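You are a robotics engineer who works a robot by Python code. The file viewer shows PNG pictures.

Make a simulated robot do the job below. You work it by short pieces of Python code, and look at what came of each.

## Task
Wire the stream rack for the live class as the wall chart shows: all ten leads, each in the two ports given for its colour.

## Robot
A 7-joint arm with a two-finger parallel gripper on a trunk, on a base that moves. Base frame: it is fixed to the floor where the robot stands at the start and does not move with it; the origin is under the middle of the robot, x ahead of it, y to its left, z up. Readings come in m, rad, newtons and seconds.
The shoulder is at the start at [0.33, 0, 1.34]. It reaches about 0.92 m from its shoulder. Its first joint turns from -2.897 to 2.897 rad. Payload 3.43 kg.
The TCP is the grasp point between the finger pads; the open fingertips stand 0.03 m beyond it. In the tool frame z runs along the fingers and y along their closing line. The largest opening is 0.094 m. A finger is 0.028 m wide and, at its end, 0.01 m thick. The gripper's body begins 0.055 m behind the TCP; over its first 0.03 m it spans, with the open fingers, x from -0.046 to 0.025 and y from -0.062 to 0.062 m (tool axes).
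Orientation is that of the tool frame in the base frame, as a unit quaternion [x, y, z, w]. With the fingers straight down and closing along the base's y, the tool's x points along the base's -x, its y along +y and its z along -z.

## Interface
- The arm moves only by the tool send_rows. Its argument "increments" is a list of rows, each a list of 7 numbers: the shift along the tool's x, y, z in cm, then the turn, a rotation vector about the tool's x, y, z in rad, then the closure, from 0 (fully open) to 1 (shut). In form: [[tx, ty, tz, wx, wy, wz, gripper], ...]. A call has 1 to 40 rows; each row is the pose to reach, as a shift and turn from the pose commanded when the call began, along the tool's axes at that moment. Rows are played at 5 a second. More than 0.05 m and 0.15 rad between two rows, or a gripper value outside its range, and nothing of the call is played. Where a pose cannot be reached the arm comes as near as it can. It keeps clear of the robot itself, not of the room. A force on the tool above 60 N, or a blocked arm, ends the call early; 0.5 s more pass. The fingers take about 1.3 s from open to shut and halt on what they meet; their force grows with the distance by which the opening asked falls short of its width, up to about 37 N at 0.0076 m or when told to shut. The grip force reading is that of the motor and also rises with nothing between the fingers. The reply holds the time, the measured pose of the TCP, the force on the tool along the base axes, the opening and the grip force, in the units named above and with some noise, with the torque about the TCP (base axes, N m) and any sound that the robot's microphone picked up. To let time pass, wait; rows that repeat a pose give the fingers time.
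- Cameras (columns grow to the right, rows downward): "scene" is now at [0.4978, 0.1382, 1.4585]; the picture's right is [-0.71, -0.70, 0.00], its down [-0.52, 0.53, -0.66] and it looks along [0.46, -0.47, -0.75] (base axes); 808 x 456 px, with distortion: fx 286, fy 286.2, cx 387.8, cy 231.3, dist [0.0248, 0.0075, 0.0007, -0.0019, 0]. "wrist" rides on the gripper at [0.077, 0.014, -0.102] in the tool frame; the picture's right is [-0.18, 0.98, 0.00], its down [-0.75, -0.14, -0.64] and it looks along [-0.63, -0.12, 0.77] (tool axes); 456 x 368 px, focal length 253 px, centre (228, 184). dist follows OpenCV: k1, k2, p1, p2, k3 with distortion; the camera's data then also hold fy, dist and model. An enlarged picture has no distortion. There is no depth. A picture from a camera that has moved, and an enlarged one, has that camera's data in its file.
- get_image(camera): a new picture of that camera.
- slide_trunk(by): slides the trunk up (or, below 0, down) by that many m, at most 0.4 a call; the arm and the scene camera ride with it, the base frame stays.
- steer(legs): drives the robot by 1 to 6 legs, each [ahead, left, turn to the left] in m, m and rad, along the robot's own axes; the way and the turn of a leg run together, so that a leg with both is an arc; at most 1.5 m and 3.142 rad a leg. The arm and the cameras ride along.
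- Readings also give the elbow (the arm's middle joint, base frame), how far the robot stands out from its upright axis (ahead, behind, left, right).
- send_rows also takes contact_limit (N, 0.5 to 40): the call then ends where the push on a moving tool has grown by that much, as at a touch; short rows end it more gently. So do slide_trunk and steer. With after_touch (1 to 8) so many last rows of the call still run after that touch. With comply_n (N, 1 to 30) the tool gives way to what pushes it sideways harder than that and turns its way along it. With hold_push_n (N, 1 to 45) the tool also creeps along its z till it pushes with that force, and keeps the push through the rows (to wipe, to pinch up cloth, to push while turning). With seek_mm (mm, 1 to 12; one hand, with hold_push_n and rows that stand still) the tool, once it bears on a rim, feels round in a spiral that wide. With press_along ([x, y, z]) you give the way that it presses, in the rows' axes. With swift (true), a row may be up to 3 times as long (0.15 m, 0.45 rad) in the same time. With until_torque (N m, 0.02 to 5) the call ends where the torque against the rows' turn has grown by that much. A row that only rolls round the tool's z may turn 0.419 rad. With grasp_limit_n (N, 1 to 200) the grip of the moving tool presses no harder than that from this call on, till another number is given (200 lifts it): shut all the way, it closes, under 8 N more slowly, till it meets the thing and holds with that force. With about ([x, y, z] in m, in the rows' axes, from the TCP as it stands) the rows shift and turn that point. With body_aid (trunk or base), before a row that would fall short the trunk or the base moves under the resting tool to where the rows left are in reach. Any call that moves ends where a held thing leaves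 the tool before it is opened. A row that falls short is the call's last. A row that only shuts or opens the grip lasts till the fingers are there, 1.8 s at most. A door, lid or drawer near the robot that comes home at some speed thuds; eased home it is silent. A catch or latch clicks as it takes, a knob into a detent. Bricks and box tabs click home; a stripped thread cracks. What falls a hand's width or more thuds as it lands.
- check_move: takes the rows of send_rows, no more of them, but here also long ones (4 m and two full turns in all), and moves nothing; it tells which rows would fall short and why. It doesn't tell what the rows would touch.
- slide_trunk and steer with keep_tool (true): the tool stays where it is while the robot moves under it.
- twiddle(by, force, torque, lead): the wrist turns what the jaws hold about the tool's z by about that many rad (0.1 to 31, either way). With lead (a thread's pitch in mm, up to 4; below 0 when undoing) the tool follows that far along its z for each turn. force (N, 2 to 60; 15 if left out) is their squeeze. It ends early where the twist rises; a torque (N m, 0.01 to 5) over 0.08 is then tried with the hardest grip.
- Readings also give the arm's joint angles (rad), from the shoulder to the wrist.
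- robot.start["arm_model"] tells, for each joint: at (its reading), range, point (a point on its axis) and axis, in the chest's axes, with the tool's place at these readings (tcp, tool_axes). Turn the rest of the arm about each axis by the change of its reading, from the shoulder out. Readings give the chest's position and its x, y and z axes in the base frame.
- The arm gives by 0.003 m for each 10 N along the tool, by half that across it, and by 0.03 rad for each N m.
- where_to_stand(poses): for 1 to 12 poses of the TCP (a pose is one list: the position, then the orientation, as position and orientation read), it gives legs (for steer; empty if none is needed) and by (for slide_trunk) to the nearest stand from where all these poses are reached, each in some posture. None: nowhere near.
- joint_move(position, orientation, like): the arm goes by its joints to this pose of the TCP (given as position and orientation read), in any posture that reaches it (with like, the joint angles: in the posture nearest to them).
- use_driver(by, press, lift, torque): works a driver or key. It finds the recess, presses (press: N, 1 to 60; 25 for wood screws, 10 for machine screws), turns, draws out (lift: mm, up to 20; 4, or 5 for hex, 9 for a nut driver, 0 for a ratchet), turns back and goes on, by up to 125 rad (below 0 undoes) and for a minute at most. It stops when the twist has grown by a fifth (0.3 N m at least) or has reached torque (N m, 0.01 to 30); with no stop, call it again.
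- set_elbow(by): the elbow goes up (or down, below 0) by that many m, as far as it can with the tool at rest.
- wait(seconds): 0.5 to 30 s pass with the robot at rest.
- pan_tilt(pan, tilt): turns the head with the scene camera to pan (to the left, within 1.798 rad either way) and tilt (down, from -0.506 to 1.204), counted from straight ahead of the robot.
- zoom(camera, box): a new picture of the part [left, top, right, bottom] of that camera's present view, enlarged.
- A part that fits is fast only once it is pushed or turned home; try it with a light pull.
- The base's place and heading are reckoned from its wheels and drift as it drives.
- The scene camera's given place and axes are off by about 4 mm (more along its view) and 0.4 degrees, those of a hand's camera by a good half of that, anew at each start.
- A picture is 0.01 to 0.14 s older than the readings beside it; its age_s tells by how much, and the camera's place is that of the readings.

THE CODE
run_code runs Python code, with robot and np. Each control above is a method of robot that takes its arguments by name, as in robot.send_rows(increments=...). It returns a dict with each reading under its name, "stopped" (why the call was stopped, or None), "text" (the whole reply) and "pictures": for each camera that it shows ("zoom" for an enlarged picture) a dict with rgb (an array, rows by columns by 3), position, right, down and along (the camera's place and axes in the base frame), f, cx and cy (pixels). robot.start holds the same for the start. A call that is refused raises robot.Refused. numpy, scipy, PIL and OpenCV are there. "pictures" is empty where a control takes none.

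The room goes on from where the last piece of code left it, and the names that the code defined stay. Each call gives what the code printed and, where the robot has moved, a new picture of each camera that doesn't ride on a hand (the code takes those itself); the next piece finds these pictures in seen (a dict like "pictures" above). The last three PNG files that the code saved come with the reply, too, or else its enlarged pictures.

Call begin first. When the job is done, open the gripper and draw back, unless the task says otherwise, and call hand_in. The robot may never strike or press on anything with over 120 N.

Request:
begin()

```text
The code runs in /workdir/runs/start0.
clock: 0.0
position: [0.5367, -0.354, 0.9929]
orientation: [0.0, 1.0, 0.0, 0.0]
contact_force: [-0.8, -0.7, 0.1]
moment: [-0.01, -0.01, -0.01]
gripper_width: 0.0937
grasp_force: 0.1
joint angles: [0.023, 0.983, 1.47, 1.869, -1.023, -1.817, -1.791]
elbow: [0.6398, -0.0456, 1.1373]
trunk travel left (down, up): [-0.535, 0.075]
robot x, y, heading: [0.0007, 0.0008, 0.006]
stands out: [0.717, 0.45, 0.29, 0.415]
chest position: [0.3295, 0.0005, 1.34]
chest axes: [[1.0, 0.0, -0.0002], [0.0, 1.0, 0.0], [0.0002, 0.0, 1.0]]
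head pan, tilt: [-0.796, 0.845]
at 0 s; pictures: scene
```

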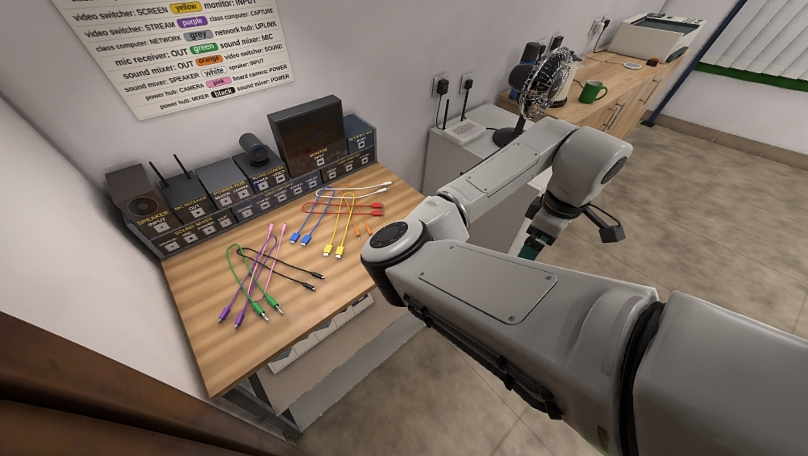

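```python
print(robot.start.keys())
print(robot.start['text'])
print(robot.start['arm_model'])
from PIL import Image
def save(p,n):
    Image.fromarray(p['rgb']).save(n)
r=robot.zoom(camera='scene',box=[60,0,320,140]); save(r['pictures']['zoom'],'a.png')
r=robot.zoom(camera='scene',box=[90,90,400,270]); save(r['pictures']['zoom'],'b.png')
r=robot.zoom(camera='scene',box=[170,160,430,340]); save(r['pictures']['zoom'],'c.png')
print({k:(v if k!='rgb' else v.shape) for k,v in r['pictures']['zoom'].items()})
```

```text
dict_keys(['stopped', 'text', 'clock', 'position', 'orientation', 'contact_force', 'moment', 'gripper_width', 'grasp_force', 'joint angles', 'elbow', 'trunk travel left (down, up)', 'robot x, y, heading', 'stands out', 'chest position', 'chest axes', 'head pan, tilt', 'pictures', 'arm_model'])
clock: 0.0
position: [0.5367, -0.354, 0.9929]
orientation: [0.0, 1.0, 0.0, 0.0]
contact_force: [-0.8, -0.7, 0.1]
moment: [-0.01, -0.01, -0.01]
gripper_width: 0.0937
grasp_force: 0.1
joint angles: [0.023, 0.983, 1.47, 1.869, -1.023, -1.817, -1.791]
elbow: [0.6398, -0.0456, 1.1373]
trunk travel left (down, up): [-0.535, 0.075]
robot x, y, heading: [0.0007, 0.0008, 0.006]
stands out: [0.717, 0.45, 0.29, 0.415]
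chest position: [0.3295, 0.0005, 1.34]
chest axes: [[1.0, 0.0, -0.0002], [0.0, 1.0, 0.0], [0.0002, 0.0, 1.0]]
head pan, tilt: [-0.796, 0.845]
{'at': [0.02217, 0.98227, 1.46957, 1.86907, -1.02206, -1.81689, -1.79106], 'range': [[-2.86234, 2.86234], [-1.15192, 2.16421], [-2.56563, 2.56563], [0.03491, 2.56563], [-2.86234, 2.86234], [-2.00713, 2.00713], [-3.00197, 3.00197]], 'point': [[-0.0003, 0.0001, 0.1003], [-0.0002, 0.0001, 0.0003], [0.0923, -0.002, -0.0615], [0.3096, -0.0442, -0.2024], [0.3175, -0.1554, -0.1958], [0.207, -0.3531, -0.1413], [0.207, -0.3531, -0.2113]], 'axis': [[0.0002, 0.0, -1.0], [-0.0221, -0.9998, 0.0], [0.8317, -0.0184, -0.5549], [-0.5542, -0.0888, -0.8276], [-0.2119, -0.9465, 0.2434], [-0.9758, 0.2184, -0.0002], [0.0002, 0.0002, -1.0]], 'slides': [False, False, False, False, False, False, False], 'tcp': [0.2071, -0.353, -0.3463], 'tool_axes': [[-1.0, 0.0, -0.0002], [0.0, 1.0, 0.0002], [0.0002, 0.0002, -1.0]]}
{'position': array([0.4978, 0.1382, 1.4585]), 'right': array([-7.146e-01, -6.996e-01,  1.000e-04]), 'down': array([-0.5229,  0.534 , -0.6644]), 'along': array([ 0.4648, -0.4748, -0.7473]), 'f': 726.0, 'cx': 621.1, 'cy': 180.7, 'age_s': 0.083, 'rgb': (455, 808, 3)}
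at 0 s; pictures: a.png, b.png, c.png
```

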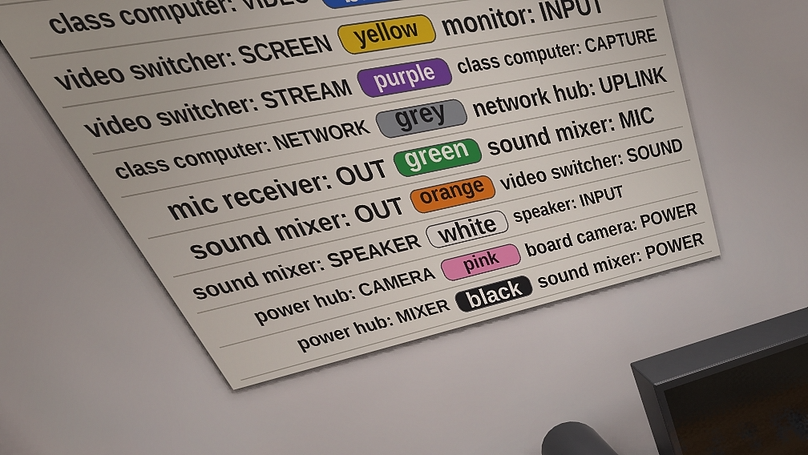

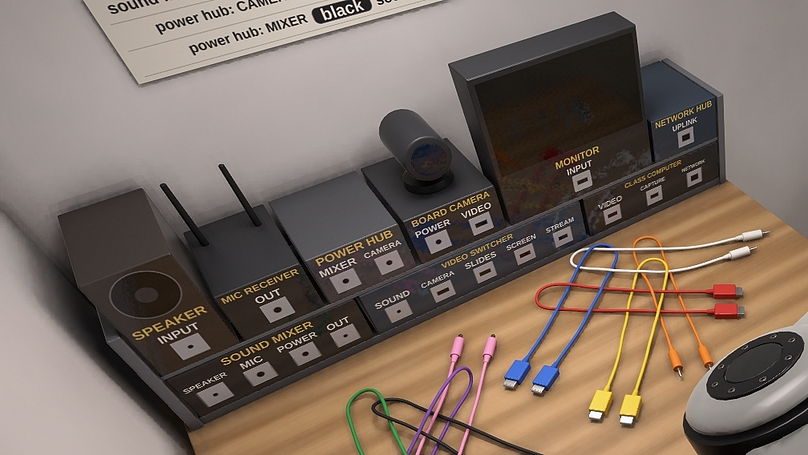

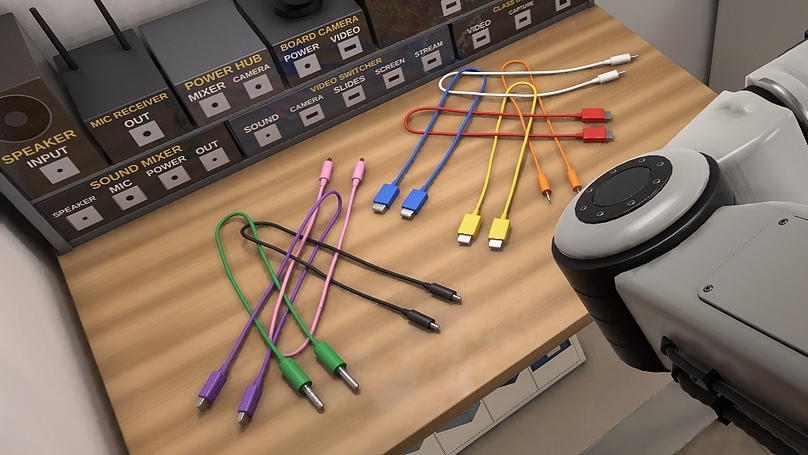

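```python
r=robot.pan_tilt(pan=-0.3,tilt=0.4)
r=robot.get_image(camera='scene'); save(r['pictures']['scene'],'a.png')
r=robot.get_image(camera='wrist'); save(r['pictures']['wrist'],'b.png')
print({k:(v if k!='rgb' else v.shape) for k,v in r['pictures']['wrist'].items()})
```

```text
{'position': array([ 0.4605, -0.3396,  1.0964]), 'right': array([0.1856, 0.9826, 0.0017]), 'down': array([ 0.7539, -0.1435,  0.641 ]), 'along': array([ 0.6302, -0.1177, -0.7674]), 'f': 252.6, 'cx': 228.0, 'cy': 184.0, 'age_s': 0.097, 'rgb': (368, 456, 3)}
at 1 s; pictures: scene, a.png, b.png
```

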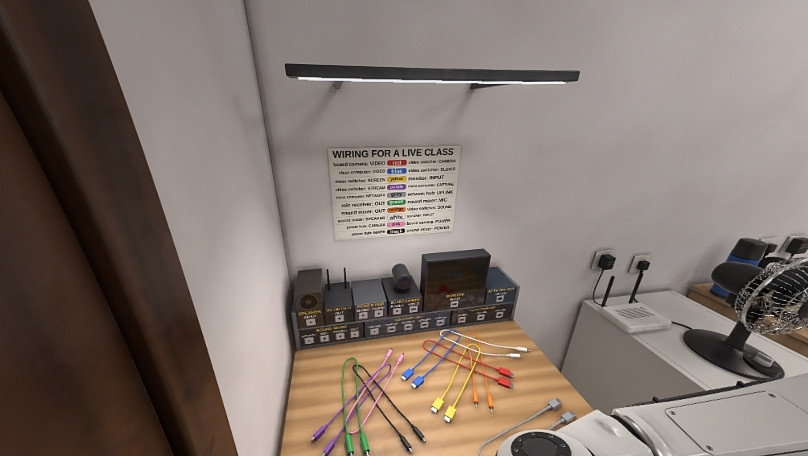

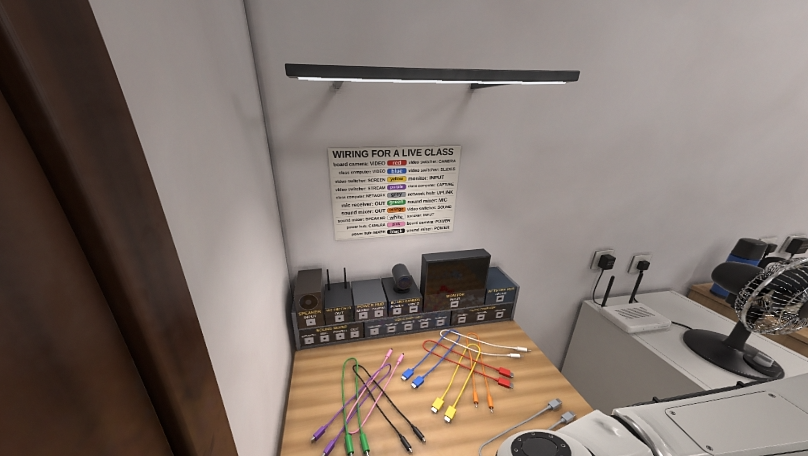

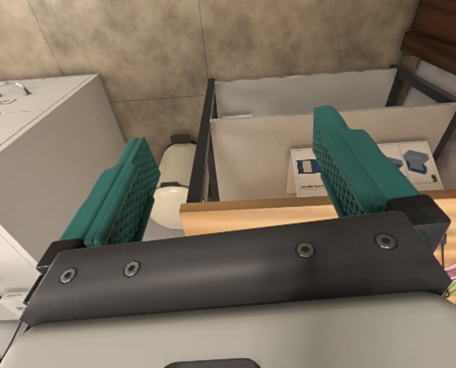

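```python
r=robot.zoom(camera='scene',box=[310,140,490,245]); save(r['pictures']['zoom'],'a.png')
r=robot.zoom(camera='scene',box=[280,240,530,360]); save(r['pictures']['zoom'],'b.png')
print({k:(v if k!='rgb' else v.shape) for k,v in seen['scene'].items()})
S0=seen['scene']
r=robot.zoom(camera='scene',box=[280,300,600,456]); save(r['pictures']['zoom'],'c.png')
```

```text
{'position': array([0.5318, 0.1671, 1.4975]), 'right': array([-0.2966, -0.955 ,  0.    ]), 'down': array([-0.3731,  0.1159, -0.9205]), 'along': array([ 0.8791, -0.273 , -0.3907]), 'f': 286.0, 'cx': 387.8, 'cy': 231.3, 'fy': 286.2, 'dist': array([ 0.0248,  0.0075,  0.0007, -0.0019,  0.    ]), 'model': 'radial', 'age_s': 0.075, 'rgb': (456, 808, 3)}
at 1 s; pictures: a.png, b.png, c.png
```

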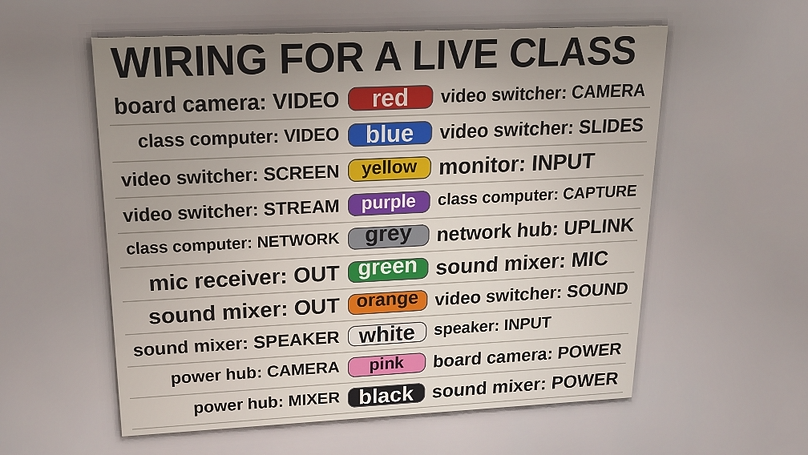

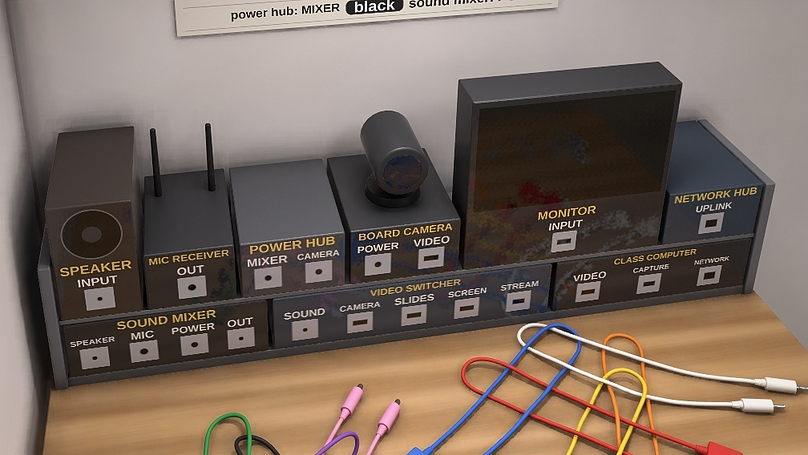

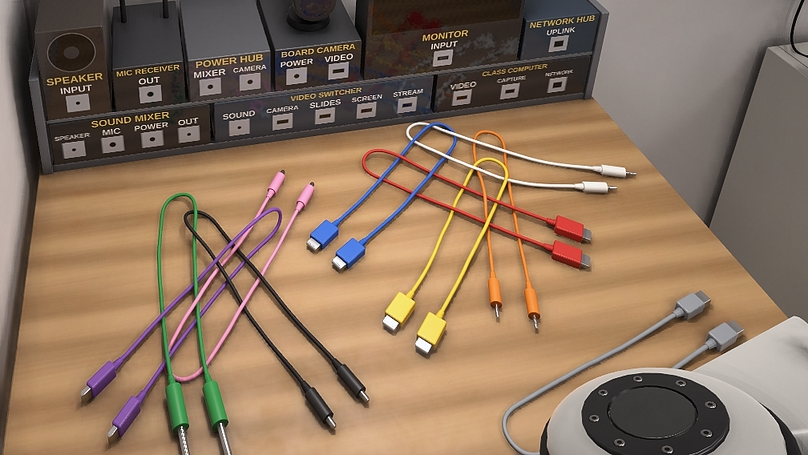

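```python
import cv2
from scipy.spatial.transform import Rotation as Rot
np.set_printoptions(precision=4,suppress=True,linewidth=160)
def camR(p): return np.stack([p['right'],p['down'],p['along']],1)
def ray(p,u,v):
    f=p['f']; fy=p.get('fy',f)
    if 'dist' in p:
        K=np.array([[f,0,p['cx']],[0,fy,p['cy']],[0,0,1]])
        x,y=cv2.undistortPoints(np.array([[[u,v]]],float),K,np.array(p['dist'],float))[0,0]
    else: x=(u-p['cx'])/f; y=(v-p['cy'])/fy
    d=camR(p)@np.array([x,y,1]); return np.array(p['position'],float),d/np.linalg.norm(d)
def proj(p,X):
    X=np.atleast_2d(np.array(X,float)); c=(X-p['position'])@camR(p)
    f=p['f']; fy=p.get('fy',f)
    if 'dist' in p:
        K=np.array([[f,0,p['cx']],[0,fy,p['cy']],[0,0,1]])
        return cv2.projectPoints(c,np.zeros(3),np.zeros(3),K,np.array(p['dist'],float))[0][:,0].squeeze()
    return np.stack([c[:,0]/c[:,2]*f+p['cx'],c[:,1]/c[:,2]*fy+p['cy']],1).squeeze()
def tri(obs):
    A=np.zeros((3,3));b=np.zeros(3);rs=[]
    for p,u,v in obs:
        o,d=ray(p,u,v);M=np.eye(3)-np.outer(d,d);A+=M;b+=M@o;rs.append((o,M))
    X=np.linalg.solve(A,b); return X,[round(float(np.linalg.norm(M@(X-o))),4) for o,M in rs]
def onplane(p,u,v,ax,val):
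    o,d=ray(p,u,v); return o+d*(val-o[ax])/d[ax]
P0=robot.start['pictures']['scene']
for a,b in [((160,261),(295,350)),((377,163),(513,320)),((320,160),(454,303)),((163,226),(311,319))]:
    print(tri([(P0,*a),(S0,*b)]))
r=robot.pan_tilt(pan=-0.3,tilt=0.85)
```

```text
(array([1.2624, 0.2378, 0.8144]), [0.0017, 0.0017])
(array([ 1.1951, -0.5142,  0.7929]), [0.0012, 0.0012])
(array([ 1.1878, -0.2598,  0.931 ]), [0.0021, 0.0021])
(array([1.3603, 0.1835, 0.8394]), [0.0003, 0.0003])
at 3 s; pictures: scene
```

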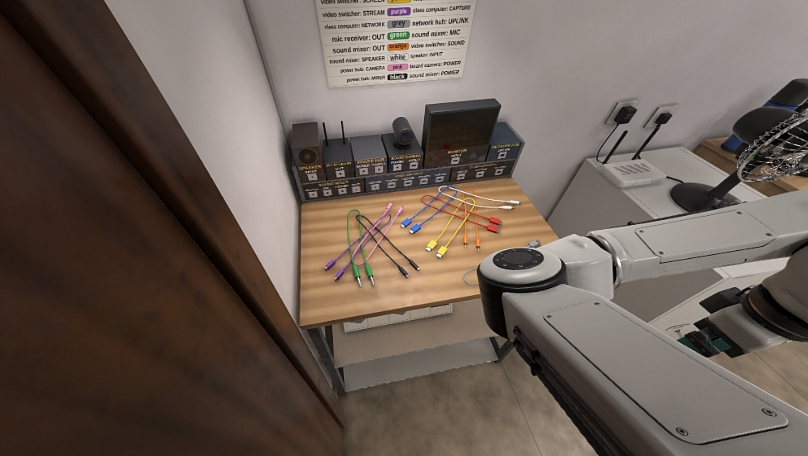

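```python
S1=seen['scene']
for a,b in [((160,261),(302,203)),((377,163),(513,178)),((320,160),(455,160)),((163,226),(313,177)),((210,397),(301,326))]:
    print(tri([(P0,*a),(S1,*b)]))
for uv in [(301,326),(302,203),(513,178),(480,297),(340,392),(500,362)]:
    print(uv,onplane(S1,*uv,2,0.8),onplane(S1,*uv,2,0.0))
r=robot.pan_tilt(pan=0.0,tilt=1.2); r=robot.get_image(camera='scene'); save(r['pictures']['scene'],'a.png')
r=robot.pan_tilt(pan=1.2,tilt=0.9); r=robot.get_image(camera='scene'); save(r['pictures']['scene'],'b.png')
r=robot.pan_tilt(pan=-1.5,tilt=0.9)
```

```text
(array([1.2134, 0.2305, 0.8552]), [0.0011, 0.0011])
(array([ 1.0545, -0.3819,  0.9263]), [0.0002, 0.0002])
(array([ 1.2087, -0.2733,  0.9129]), [0.0029, 0.0029])
(array([1.2813, 0.1802, 0.8937]), [0.0023, 0.0023])
(array([0.8205, 0.2737, 0.8549]), [0.0012, 0.0012])
(301, 326) [0.8468 0.2836 0.8   ] [1.247  0.4199 0.    ]
(302, 203) [1.2754 0.2363 0.8   ] [2.1964 0.3151 0.    ]
(513, 178) [ 1.1818 -0.5132  0.8   ] [ 1.9891 -1.3455  0.    ]
(480, 297) [ 0.7884 -0.1583  0.8   ] [ 1.1174 -0.5592 -0.    ]
(340, 392) [0.6831 0.2217 0.8   ] [0.8842 0.2827 0.    ]
(500, 362) [ 0.6371 -0.1213  0.8   ] [ 0.7823 -0.4772  0.    ]
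at 8 s; pictures: scene, a.png, b.png
```

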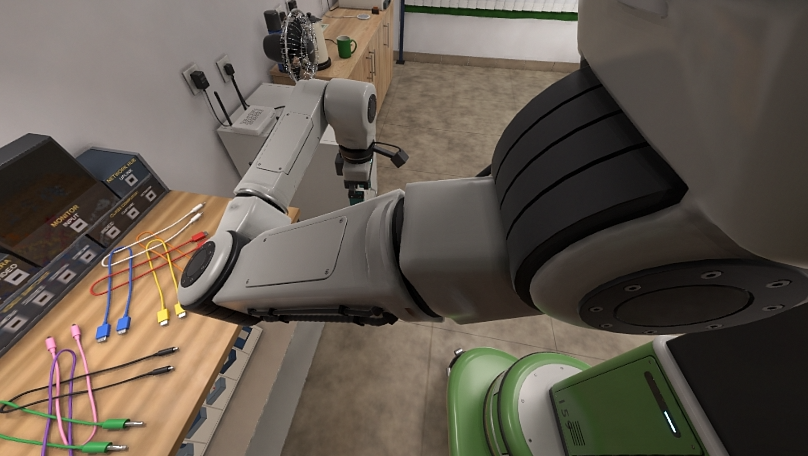

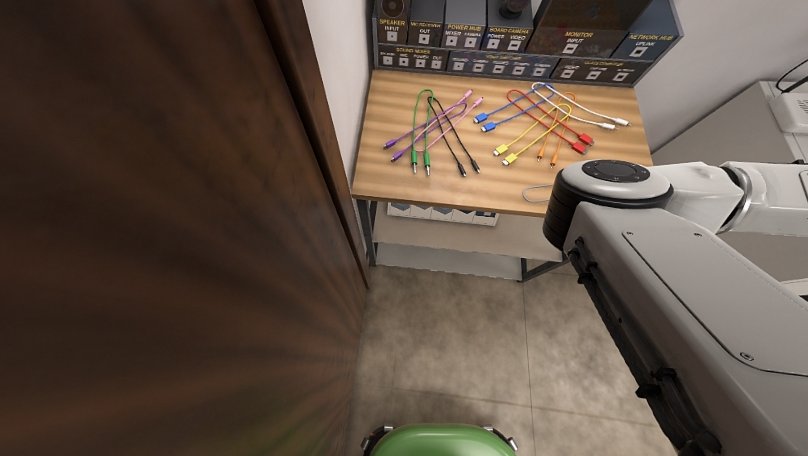

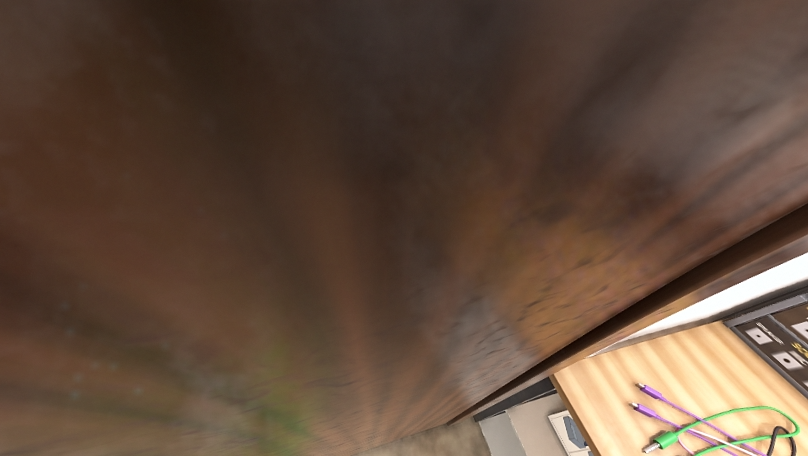

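```python
r=robot.pan_tilt(pan=-0.3,tilt=0.75)
A1=robot.zoom(camera='scene',box=[270,120,590,370])['pictures']['zoom']; save(A1,'a.png')
r=robot.slide_trunk(by=-0.17); print(r['text'])
A2=robot.zoom(camera='scene',box=[260,70,600,340])['pictures']['zoom']; save(A2,'b.png')
r=robot.slide_trunk(by=0.17); print(r['text'])
```

```text
clock: 12.9
position: [0.5382, -0.3527, 0.8243]
orientation: [0.0, 1.0, 0.0, 0.0]
contact_force: [-0.4, 0.7, -0.8]
moment: [0.02, 0.02, -0.01]
gripper_width: 0.0937
grasp_force: 0.0
joint angles: [0.019, 0.977, 1.471, 1.868, -1.016, -1.815, -1.787]
elbow: [0.6371, -0.0436, 0.9685]
trunk travel left (down, up): [-0.365, 0.245]
robot x, y, heading: [0.0007, 0.0008, 0.006]
stands out: [0.716, 0.45, 0.29, 0.415]
chest position: [0.3305, 0.0002, 1.1732]
chest axes: [[1.0, 0.0, -0.0002], [0.0, 1.0, 0.0], [0.0002, 0.0, 1.0]]
head pan, tilt: [-0.302, 0.752]
clock: 15.5
position: [0.5374, -0.3532, 0.9922]
orientation: [0.0, 1.0, 0.0, 0.0]
contact_force: [0.6, 0.2, 0.1]
moment: [0.01, -0.01, 0.0]
gripper_width: 0.0937
grasp_force: 0.0
joint angles: [0.021, 0.981, 1.47, 1.869, -1.019, -1.817, -1.789]
elbow: [0.6369, -0.0435, 1.1374]
trunk travel left (down, up): [-0.535, 0.075]
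robot x, y, heading: [0.0007, 0.0008, 0.006]
stands out: [0.716, 0.45, 0.29, 0.415]
chest position: [0.3306, 0.0002, 1.3403]
chest axes: [[1.0, 0.0, -0.0002], [0.0, 1.0, 0.0], [0.0002, 0.0, 1.0]]
head pan, tilt: [-0.302, 0.752]
at 16 s; pictures: scene, a.png, b.png
```

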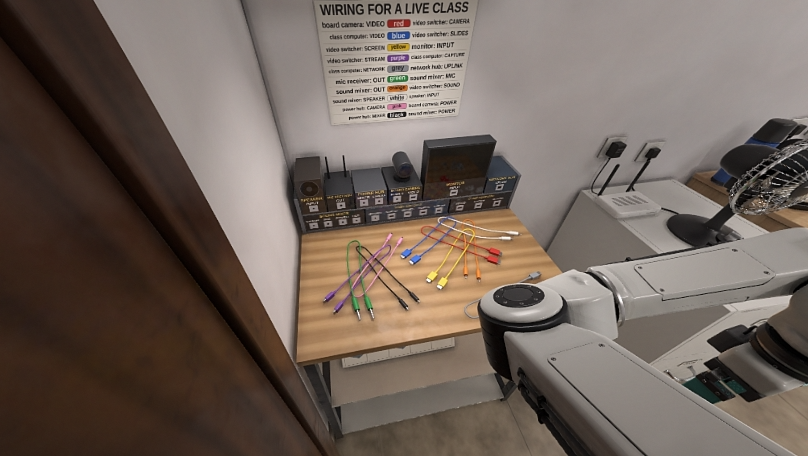

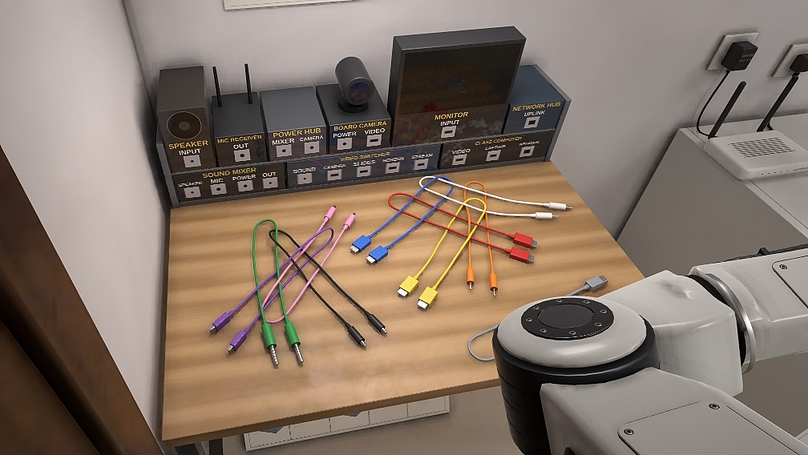

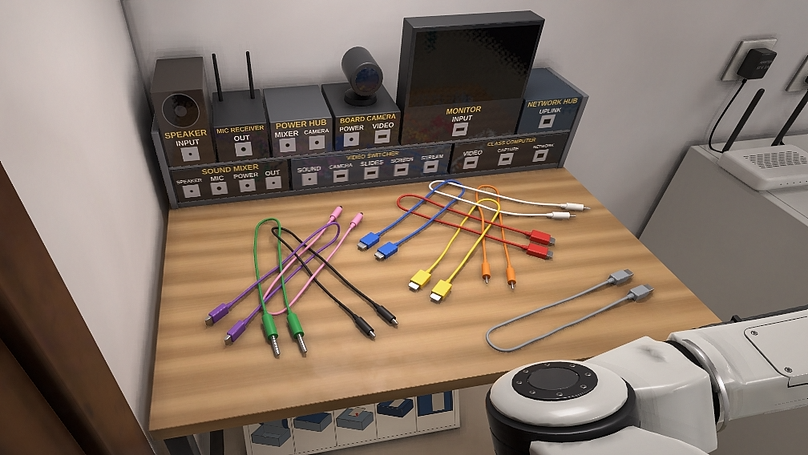

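```python
pts={'fl':((162,441),(149,431)),'bl':((172,208),(169,209)),'br':((552,162),(567,168)),'spk_in':((192,160),(190,154)),'mix_spk':((193,190),(191,190)),'mon':((449,131),(460,128)),'net':((526,151),(540,155)),'uplink':((534,121),(548,119)),'pink':((333,208),(340,208)),'green':((277,365),(278,357)),'grey':((604,278),(630,272)),'montl':((393,36),(404,17)),'ant':((215,66),(214,54))}
for k,(a,b) in pts.items(): print(k,tri([(A1,*a),(A2,*b)]))
```

```text
fl (array([0.8559, 0.2895, 0.7815]), [0.0003, 0.0003])
bl (array([1.2896, 0.2391, 0.7859]), [0.0011, 0.0011])
br (array([ 1.1926, -0.5235,  0.7894]), [0.001, 0.001])
spk_in (array([1.2965, 0.1833, 0.8827]), [0.0002, 0.0002])
mix_spk (array([1.2992, 0.1946, 0.8113]), [0.0011, 0.0011])
mon (array([ 1.2305, -0.2885,  0.8912]), [0.0005, 0.0005])
net (array([ 1.2105, -0.4644,  0.8184]), [0.0005, 0.0005])
uplink (array([ 1.2083, -0.4561,  0.8944]), [0.001, 0.001])
pink (array([ 1.1931, -0.0497,  0.7925]), [0.0009, 0.0009])
green (array([0.9233, 0.1231, 0.7703]), [0.0001, 0.0001])
grey (array([ 0.9033, -0.4201,  0.7936]), [0.0007, 0.0007])
montl (array([ 1.2904, -0.185 ,  1.067 ]), [0.0008, 0.0008])
ant (array([1.3874, 0.1107, 1.0086]), [0.0003, 0.0003])
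at 16 s; pictures: none, as the robot has not moved
```

```python
AM=robot.start['arm_model']
q_at=np.array(AM['at']); QR=np.array(AM['range']); PT=np.array(AM['point']); AX=np.array(AM['axis']); AX/=np.linalg.norm(AX,axis=1)[:,None]
TCP0=np.array(AM['tcp']); R0=Rot.from_matrix(np.array(AM['tool_axes']).T).as_matrix()
def rod(a,t):
    K=np.array([[0,-a[2],a[1]],[a[2],0,-a[0]],[-a[1],a[0],0]]); return np.eye(3)+np.sin(t)*K+(1-np.cos(t))*K@K
def fk(q):
    R=np.eye(3);t=np.zeros(3);P=[];Ax=[]
    for i in range(7):
        P.append(R@PT[i]+t);Ax.append(R@AX[i])
        Ri=rod(AX[i],q[i]-q_at[i]); t=R@(PT[i]-Ri@PT[i])+t; R=R@Ri
    return R@TCP0+t,R@R0,np.array(P),np.array(Ax)
def ik(p,R,q0,qpref=None,it=100):
    q=np.array(q0,float)
    for k in range(it):
        pp,RR,P,Ax=fk(q)
        e=np.r_[p-pp,0.3*Rot.from_matrix(R@RR.T).as_rotvec()]
        J=np.r_[np.cross(Ax,pp-P).T,0.3*Ax.T]
        Ji=J.T@np.linalg.inv(J@J.T+1e-4*np.eye(6))
        dq=Ji@e
        if qpref is not None and k<it-15:
            g=(qpref-q)*np.array([.1,.1,.3,0,.1,0,0]); dq+=(np.eye(7)-np.linalg.pinv(J)@J)@g
        elif np.linalg.norm(e)<1e-5: break
        m=np.abs(dq).max()
        if m>0.3: dq*=0.3/m
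        q=np.clip(q+dq,QR[:,0]+0.03,QR[:,1]-0.03)
    pp,RR,P,Ax=fk(q)
    return q,np.linalg.norm(np.r_[p-pp,0.3*Rot.from_matrix(R@RR.T).as_rotvec()]),P
Rdown=np.diag([-1.,1,-1])
def Rz(a): return Rot.from_euler('z',a).as_matrix()
def Ry(a): return Rot.from_euler('y',a).as_matrix()
def Rx(a): return Rot.from_euler('x',a).as_matrix()
def toolR(yaw,pitch,roll=0): return Rz(yaw)@Rx(roll)@Ry(-pitch)@Rdown
print(fk(np.zeros(7))[0],fk(np.zeros(7))[1],fk(np.zeros(7))[2])
print(toolR(0,0.5))
for d in (0.52,0.58):
  for h in (1.26,1.36):
    print('d',d,'h',h)
    for y in (0.36,0,-0.3):
        q,e,P=ik(np.array([d-0.02,y,0.815-h]),toolR(0,0.5),[0,0.3,0,1.3,0,-1,0],np.zeros(7))
        print(y,q,round(e,4),P[3]+[0,0,h])
```

```text
[ 0.0002 -0.0646 -0.9046] [[-1.      0.      0.0003]
 [ 0.      1.     -0.0002]
 [-0.0003 -0.0002 -1.    ]] [[-0.0003  0.0001  0.1003]
 [-0.0002  0.0001  0.0003]
 [-0.0002  0.     -0.111 ]
 [ 0.0374  0.0001 -0.3706]
 [-0.0001  0.0001 -0.4758]
 [ 0.     -0.0646 -0.6996]
 [ 0.0001 -0.0646 -0.7696]]
[[-0.8776  0.      0.4794]
 [ 0.      1.      0.    ]
 [-0.4794  0.     -0.8776]]
d 0.52 h 1.26
0.36 [-0.7211  0.4898 -0.1909  1.2633 -0.2998 -1.4311  0.8988] 0.0 [0.1506 0.1422 0.9503]
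0 [-0.1241  0.1174 -0.0401  1.854  -0.0744 -1.4776  0.1533] 0.0 [0.0798 0.0116 0.8963]
-0.3 [ 0.4325  0.3832  0.1132  1.5471  0.2103 -1.4954 -0.5164] 0.0 [ 0.1554 -0.0764  0.9302]
d 0.52 h 1.36
0.36 [-0.7436  0.4976 -0.1811  0.9377 -0.3366 -1.1347  1.0145] 0.0 [0.1494 0.147  1.052 ]
0 [-0.124   0.0767 -0.0395  1.5956 -0.0815 -1.1794  0.1763] 0.0 [0.065  0.0097 0.9933]
-0.3 [ 0.4427  0.3667  0.1085  1.2728  0.2304 -1.2132 -0.5869] 0.0 [ 0.1498 -0.0755  1.0274]
d 0.58 h 1.26
0.36 [-0.6801  0.6373 -0.1663  1.0145 -0.2729 -1.3072  0.8575] 0.0 [0.1907 0.1625 0.9842]
0 [-0.1108  0.2734 -0.0361  1.6461 -0.0615 -1.4246  0.1415] 0.0 [0.1352 0.0165 0.9133]
-0.3 [ 0.4044  0.5254  0.0902  1.3154  0.1865 -1.3957 -0.4838] 0.0 [ 0.1993 -0.089   0.9582]
d 0.58 h 1.36
0.36 [-0.7114  0.7079 -0.1585  0.5639 -0.3281 -0.9509  0.9989] 0.0 [0.2    0.1805 1.1026]
0 [-0.1129  0.2455 -0.0347  1.3789 -0.0691 -1.1302  0.1623] 0.0 [0.1255 0.0157 1.0096]
-0.3 [ 0.4185  0.5379  0.0824  0.9967  0.213  -1.0972 -0.5543] 0.0 [ 0.2016 -0.093   1.0609]
at 16 s; pictures: none, as the robot has not moved
```

```python
def st():
    global LAST
    return LAST
def upd(r):
    global LAST
    LAST=r; return r
def pose(r=None):
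    r=r or LAST
    return np.array(r['position']),Rot.from_quat(r['orientation']).as_matrix()
def chest(r=None):
    r=r or LAST
    return np.array(r['chest position']),np.array(r['chest axes']).T
def ikw(p,R,q0=None,qpref=np.zeros(7)):
    c,C=chest()
    q,e,P=ik(C.T@(p-c),C.T@R,LAST['joint angles'] if q0 is None else q0,qpref)
    return q,e,P@C.T+c
def brief(r):
    print({k:r[k] for k in ['stopped','clock','position','contact_force','gripper_width','grasp_force','joint angles','elbow']})
upd(r)
p=np.array([0.66,-0.08,1.0]);R=toolR(0,0.0)
q,e,P=ikw(p,R,[0,0.3,0,1.3,0,-1,0]);print(q,e,P)
```

```text
[ 0.0904  0.1864 -0.0463  2.367   0.0139 -1.9771 -0.0334] 0.20919037235919374 [[ 0.3303  0.0003  1.4406]
 [ 0.3304  0.0003  1.3406]
 [ 0.3509 -0.0016  1.2313]
 [ 0.4357 -0.0075  0.983 ]
 [ 0.5252 -0.011   1.0497]
 [ 0.6472 -0.0796  1.2359]
 [ 0.6853 -0.0809  1.1772]]
at 16 s; pictures: none, as the robot has not moved
```

```python
r=upd(robot.pan_tilt(pan=0.0,tilt=1.1))
r=upd(robot.steer(legs=[[0,-0.02,0],[0,0,-0.139],[0.25,0,0]])); print(r['text'])
```

```text
clock: 20.3
position: [0.726, -0.4805, 0.9931]
orientation: [0.071, 0.997, 0.001, -0.001]
contact_force: [-0.3, -0.9, -0.5]
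moment: [0.0, 0.01, -0.02]
gripper_width: 0.0937
grasp_force: 0.0
joint angles: [0.021, 0.981, 1.47, 1.869, -1.021, -1.817, -1.789]
elbow: [0.8725, -0.1891, 1.1383]
trunk travel left (down, up): [-0.536, 0.074]
robot x, y, heading: [0.2448, -0.0524, -0.142]
stands out: [0.716, 0.45, 0.321, 0.415]
chest position: [0.5724, -0.1018, 1.3392]
chest axes: [[0.9898, -0.1421, -0.0001], [0.1421, 0.9898, 0.0001], [0.0001, -0.0001, 1.0]]
head pan, tilt: [-0.002, 1.101]
at 20 s; pictures: scene
```

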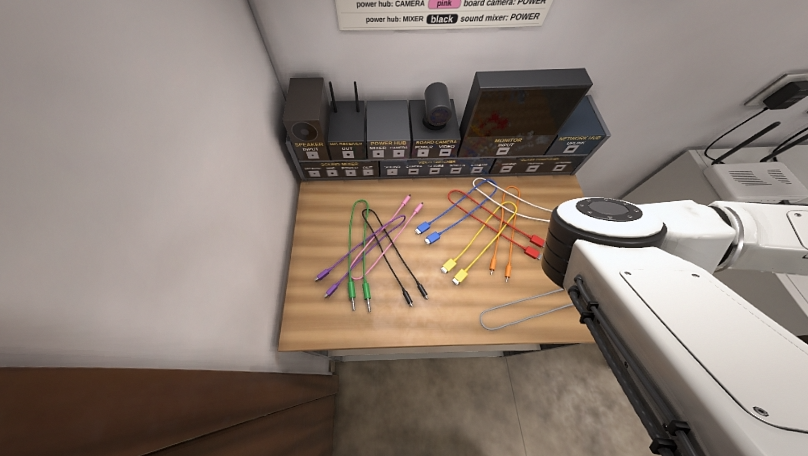

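```python
S=seen['scene']; c,C=chest()
b=np.r_[LAST['robot x, y, heading'][:2],0]
for uv,z in [((335,375),0),((333,455),0),((280,350),0.78),((590,342),0.78),((301,182),0.78),((575,174),0.78),((330,360),0),((510,357),0)]:
    print(uv,C.T@(onplane(S,*uv,2,z)-b))
print(C.T@(S['position']-b))
```

```text
(335, 375) [0.5182 0.4276 0.    ]
(333, 455) [ 0.2387  0.41   -0.    ]
(280, 350) [0.5598 0.4206 0.78  ]
(590, 342) [ 0.5761 -0.2402  0.7801]
(301, 182) [0.9979 0.4366 0.7801]
(575, 174) [ 1.0238 -0.3426  0.7801]
(330, 360) [0.5788 0.4558 0.    ]
(510, 357) [ 0.5909 -0.3689  0.0001]
[0.5063 0.1925 1.4404]
at 20 s; pictures: none, as the robot has not moved
```

```python
r=upd(robot.steer(legs=[[0.12,0,0]])); print(r['text'])
r=upd(robot.pan_tilt(pan=-0.1,tilt=1.15))
```

```text
clock: 22.0
position: [0.8477, -0.4991, 0.9936]
orientation: [0.071, 0.997, 0.001, 0.0]
contact_force: [-0.1, -0.1, -0.2]
moment: [0.06, 0.0, -0.02]
gripper_width: 0.0937
grasp_force: 0.1
joint angles: [0.021, 0.981, 1.47, 1.869, -1.021, -1.817, -1.789]
elbow: [0.9919, -0.2082, 1.1369]
trunk travel left (down, up): [-0.536, 0.074]
robot x, y, heading: [0.3664, -0.0753, -0.141]
stands out: [0.716, 0.45, 0.32, 0.415]
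chest position: [0.6924, -0.1194, 1.3402]
chest axes: [[0.9897, -0.143, 0.0], [0.143, 0.9897, 0.0], [0.0, 0.0, 1.0]]
head pan, tilt: [-0.002, 1.101]
at 23 s; pictures: scene
```

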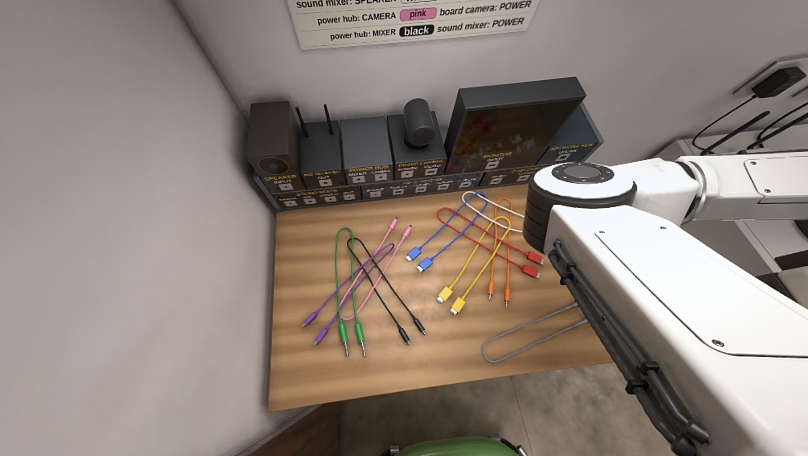

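```python
def zoom(cam,box,name=None):
    p=robot.zoom(camera=cam,box=[int(round(x)) for x in box])['pictures']['zoom']
    if name: save(p,name)
    return p
Z1=zoom('scene',[290,285,440,370],'a.png')
Z2=zoom('scene',[395,235,555,325],'b.png')
Z3=zoom('scene',[290,195,450,285],'c.png')
```

```text
at 23 s; pictures: a.png, b.png, c.png
```

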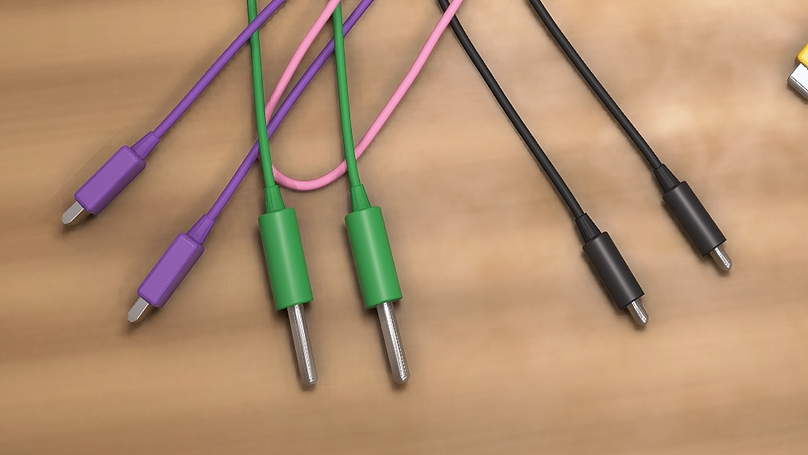

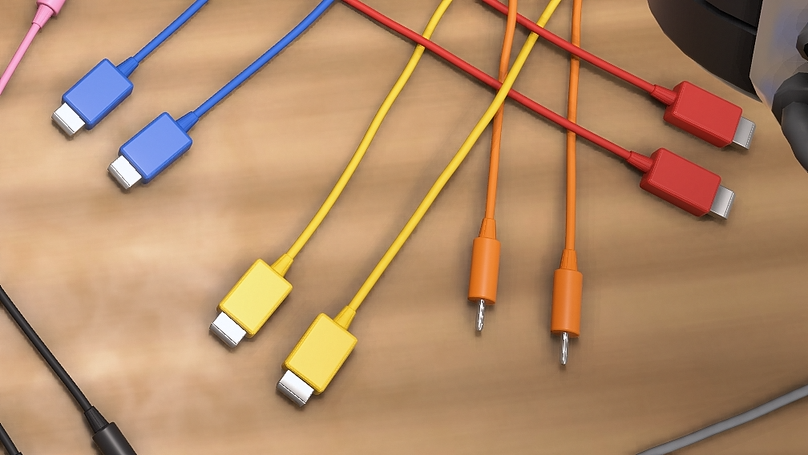

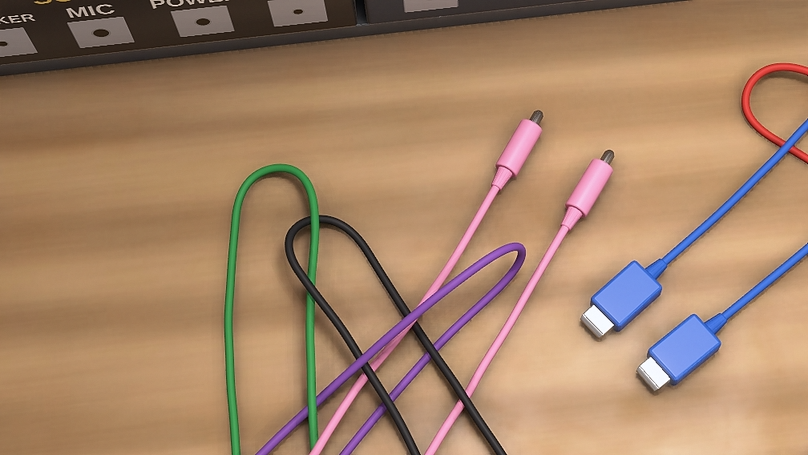

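```python
r=robot.get_image(camera='wrist'); print(r.keys()); print(r['text'])
L=[]
for i in range(8):
    r=robot.get_image(camera='wrist'); p=r['pictures']['wrist']; print(p['position'],p['along'],p['right'],r.get('position'),r.get('orientation'))
for i in range(4):
    r=robot.wait(seconds=0.5); print(r['position'],r['orientation'],r['contact_force'],r['joint angles'],r['chest position'])
upd(r);print(r['text'])
```

```text
dict_keys(['stopped', 'text', 'taken', 'pictures'])
taken
[ 0.7726 -0.475   1.0953] [ 0.6069 -0.2059 -0.7676] [0.3215 0.947  0.0002] None None
[ 0.7726 -0.475   1.0953] [ 0.6069 -0.2059 -0.7676] [0.3215 0.947  0.0002] None None
[ 0.7726 -0.475   1.0953] [ 0.6069 -0.2059 -0.7676] [0.3215 0.947  0.0002] None None
[ 0.7726 -0.475   1.0953] [ 0.6069 -0.2059 -0.7676] [0.3215 0.947  0.0002] None None
[ 0.7726 -0.475   1.0953] [ 0.6069 -0.2059 -0.7676] [0.3215 0.947  0.0002] None None
[ 0.7726 -0.475   1.0953] [ 0.6069 -0.2059 -0.7676] [0.3215 0.947  0.0002] None None
[ 0.7726 -0.475   1.0953] [ 0.6069 -0.2059 -0.7676] [0.3215 0.947  0.0002] None None
[ 0.7726 -0.475   1.0953] [ 0.6069 -0.2059 -0.7676] [0.3215 0.947  0.0002] None None
[0.8476, -0.499, 0.9935] [0.071, 0.997, 0.001, 0.0] [1.0, 0.3, 0.2] [0.021, 0.981, 1.47, 1.869, -1.021, -1.817, -1.789] [0.6923, -0.1194, 1.3401]
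[0.8476, -0.499, 0.9935] [0.071, 0.997, 0.001, 0.0] [0.8, 0.3, 0.2] [0.021, 0.981, 1.47, 1.869, -1.021, -1.817, -1.789] [0.6924, -0.1194, 1.3401]
[0.8476, -0.499, 0.9935] [0.071, 0.997, 0.001, 0.0] [-0.6, -0.4, 0.8] [0.021, 0.981, 1.47, 1.869, -1.021, -1.817, -1.789] [0.6924, -0.1194, 1.3401]
[0.8476, -0.499, 0.9935] [0.071, 0.997, 0.001, 0.0] [0.1, 0.0, 0.2] [0.021, 0.981, 1.47, 1.869, -1.021, -1.817, -1.789] [0.6924, -0.1194, 1.3401]
clock: 25.1
position: [0.8476, -0.499, 0.9935]
orientation: [0.071, 0.997, 0.001, 0.0]
contact_force: [0.1, 0.0, 0.2]
mean force: [0.37, 0.62, -0.01]
moment: [0.0, -0.01, 0.03]
gripper_width: 0.0937
grasp_force: 0.0
joint angles: [0.021, 0.981, 1.47, 1.869, -1.021, -1.817, -1.789]
elbow: [0.9919, -0.2082, 1.1369]
trunk travel left (down, up): [-0.536, 0.074]
robot x, y, heading: [0.3662, -0.0752, -0.141]
stands out: [0.717, 0.45, 0.32, 0.415]
chest position: [0.6924, -0.1194, 1.3401]
chest axes: [[0.9897, -0.143, -0.0002], [0.143, 0.9897, 0.0], [0.0002, -0.0001, 1.0]]
head pan, tilt: [-0.099, 1.15]
at 25 s; pictures: scene
```

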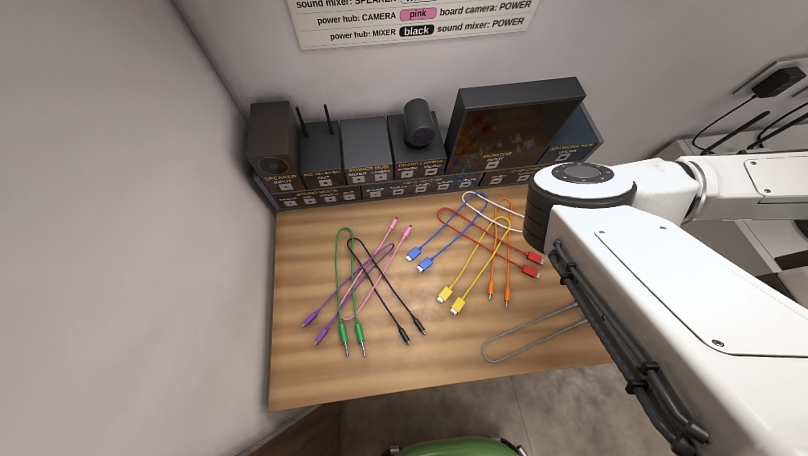

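```python
from scipy.spatial.transform import Slerp
BO=np.array([1.255,-0.135,0.78]); BYAW=-0.125
def BR(): return Rz(BYAW)
def W(p): return BO+BR()@np.array(p,float)
def Bp(p): return (np.array(p,float)-BO)@BR()
def bpose(r=None):
    p,R=pose(r); return Bp(p),BR().T@R
def bcam(p):
    q=dict(p); q['position']=Bp(p['position'])
    for k in ('right','down','along'): q[k]=BR().T@p[k]
    return q
GRIP=0.0
def mkrows(way,g=None,v=0.03,w=0.11,hold=0,start=None):
    # way: list of (p,R) in bench frame
    p0,R0_=bpose() if start is None else start
    g=GRIP if g is None else g
    rows=[];pa,Ra=p0,R0_
    for pb,Rb in way:
        pb=np.array(pb,float)
        rv=Rot.from_matrix(Ra.T@Rb).as_rotvec()
        n=max(1,int(np.ceil(max(np.linalg.norm(pb-pa)/v,np.linalg.norm(rv)/w))))
        for i in range(1,n+1):
            s=i/n; p=pa+(pb-pa)*s; R=Ra@Rot.from_rotvec(rv*s).as_matrix()
            rows.append([*(100*R0_.T@(p-p0)),*Rot.from_matrix(R0_.T@R).as_rotvec(),g])
        pa,Ra=pb,Rb
    rows+= [rows[-1]]*hold
    return [[float(x) for x in r] for r in rows]
def show(r=None,tag=''):
    r=r or LAST; p,R=bpose(r)
    y,p_,ro=ypr(R)
    print(tag,'t',r['clock'],'p',np.round(p*1000,1),'ypr',np.round(np.degrees([y,p_,ro]),1),'F',np.round(BR().T@np.array(r.get('mean force',r['contact_force'])),1),'w',r['gripper_width'],'gf',r['grasp_force'],'elb',np.round(Bp(r['elbow']),2),'q',np.round(r['joint angles'],2),'STOP:'+str(r['stopped']) if r['stopped'] else '')
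    ex=[l for l in r['text'].split('\n') if not any(l.startswith(k) for k in ['clock','position','orientation','contact_force','moment','gripper_width','grasp_force','joint angles','elbow','trunk travel','robot x','stands out','chest','head pan','mean force'])]
    if ex: print('   >>',' | '.join(ex))
def ypr(R):
    a=Rot.from_matrix(R@Rdown.T).as_euler('ZXY'); return a[0],-a[2],a[1]
def go(way,g=None,v=0.03,w=0.11,hold=0,quiet=False,**kw):
    global GRIP
    if isinstance(way,tuple): way=[way]
    rows=mkrows(way,g,v,w,hold)
    assert len(rows)<=40,len(rows)
    r=upd(robot.send_rows(increments=rows,**kw))
    if g is not None: GRIP=g
    if not quiet or r['stopped']: show(r)
    return r
def ikb(p,R,q0=None,qpref=np.zeros(7)):
    q,e,P=ikw(W(p),BR()@R,q0,qpref); return q,e,Bp(P)
def jmove(p,R,like=None):
    kw={} if like is None else {'like':[float(x) for x in like]}
    r=upd(robot.joint_move(position=[float(x) for x in W(p)],orientation=[float(x) for x in Rot.from_matrix(BR()@R).as_quat()],**kw)); show(r); return r
def img(cam,name=None):
    p=robot.get_image(camera=cam)['pictures'][cam]
    if name: save(p,name)
    return bcam(p)
def zm(cam,box,name=None): return bcam(zoom(cam,box,name))
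show()
print(Bp(chest()[0]))
p=[-0.2,-0.2,0.13];R=toolR(0,0.6)
print(ikb(p,R,[0,0.3,0,1.3,0,-1,0]))
print(robot.check_move(increments=mkrows([(p,R)]))['text'])
```

```text
t 25.1 p [-358.8 -412.   213.5] ypr [-1.  -0.   0.1] F [ 0.3  0.7 -0. ] w 0.0937 gf 0.0 elb [-0.25 -0.11  0.36] q [ 0.02  0.98  1.47  1.87 -1.02 -1.82 -1.79] 
[-0.5602 -0.0547  0.5601]
(array([ 0.2078, -0.2033,  0.0725,  2.2543,  0.1793, -1.4725, -0.2573]), np.float64(1.4822781335146702e-16), array([[-0.5604, -0.0546,  0.6604],
       [-0.5604, -0.0546,  0.5604],
       [-0.5823, -0.0496,  0.4514],
       [-0.5982, -0.0486,  0.1895],
       [-0.4924, -0.0808,  0.2049],
       [-0.3158, -0.2   ,  0.2992],
       [-0.2763, -0.2   ,  0.2414]]))
every row is in reach
at 25 s; pictures: scene
```

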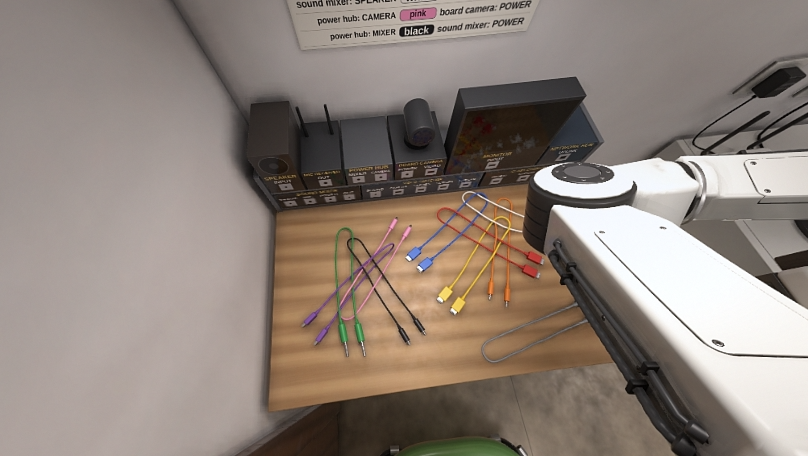

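```python
go(([-0.2,-0.3,0.12],toolR(0,0.5)))
w=img('wrist','a.png')
```

```text
t 27.0 p [-201.2 -301.8  119.4] ypr [-0.1 28.3 -0.3] F [-1.1 -0.3 -0.3] w 0.0937 gf 0.1 elb [-0.24  0.02  0.38] q [-0.36  1.1   1.87  1.91 -0.53 -1.53 -1.7 ] 
   >> joints allow a turn about the tool's z of: [5.411, -3.665]
at 27 s; pictures: scene, a.png
```

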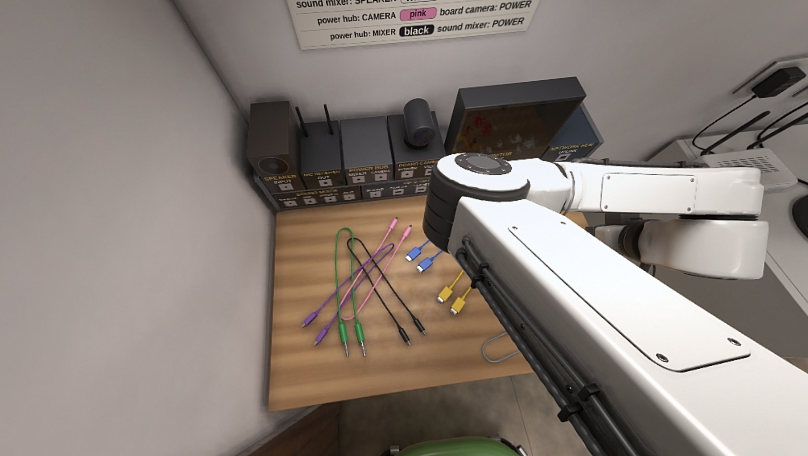

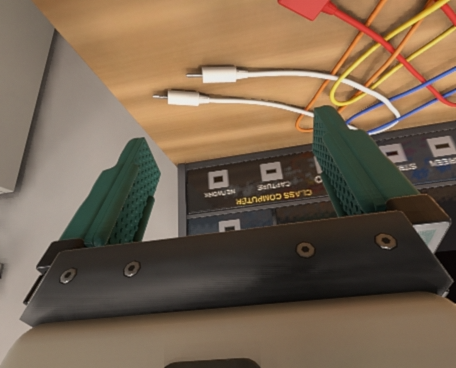

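```python
p=np.array([-0.17,-0.2,0.15]);R=toolR(0,0.6)
go((p,R))
def ik_q3(p,R,q3,q0):
    c,C=chest(); pp_=C.T@(W(p)-c); RR_=C.T@BR()@R
    q=np.array(q0,float); 
    for q3i in np.linspace(q[2],q3,12):
      q[2]=q3i
      for k in range(15):
        pp,RR,P,Ax=fk(q)
        e=np.r_[pp_-pp,0.3*Rot.from_matrix(RR_@RR.T).as_rotvec()]
        J=np.r_[np.cross(Ax,pp-P).T,0.3*Ax.T]; J[:,2]=0
        dq=J.T@np.linalg.solve(J@J.T+1e-4*np.eye(6),e)
        m=np.abs(dq).max()
        if m>0.3: dq*=0.3/m
        q+=dq
    return q,np.linalg.norm(e),Bp(P@C.T+c)
q=np.array(LAST['joint angles'])
for q3 in [1.5,1.2,0.8,0.4]:
    q,e,P=ik_q3(p,R,q3,q); print(q,round(e,4),P[3])
for q0 in ([0.9,0.8,-1.3,2.0,0.6,-1.5,1.5],):
    for q3 in [-1.0,-1.3,-1.6]:
        q,e,P=ik_q3(p,R,q3,q0); print(q,round(e,4),P[3])
```

```text
t 28.3 p [-169.7 -199.3  151.2] ypr [-0.1 34.5  0.3] F [ 0.7  0.9 -0.1] w 0.0937 gf 0.2 elb [-0.26  0.12  0.43] q [-0.63  1.24  1.98  2.1  -0.46 -1.46 -1.68] 
   >> joints allow a turn about the tool's z of: [5.411, -2.443]
[-0.9567  0.4196  1.5     2.1717 -0.0294 -1.7324 -0.702 ] 0.0372 [-0.5027 -0.0222  0.1944]
[-0.9304 -0.0214  1.2     2.2062  0.2159 -1.6434 -0.2244] 0.03 [-0.5764 -0.1629  0.2051]
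[-0.6489 -0.2108  0.8     2.235   0.2146 -1.482  -0.0646] 0.0 [-0.5862 -0.1066  0.1932]
[-0.1734 -0.1272  0.4     2.2276  0.1774 -1.5207 -0.1826] 0.0 [-0.5704 -0.0706  0.1891]
[ 1.3566 -0.1536 -1.      2.2124  0.1022 -1.5739 -0.3882] 0.0 [-0.5363 -0.0121  0.1917]
[ 1.7529 -0.2709 -1.3     2.1996  0.04   -1.6008 -0.5401] 0.0 [-0.5069  0.0264  0.2013]
[ 2.0018 -0.1944 -1.6     2.2059  0.102  -1.6772 -0.465 ] 0.0368 [-0.4299  0.0608  0.2316]
at 28 s; pictures: scene
```

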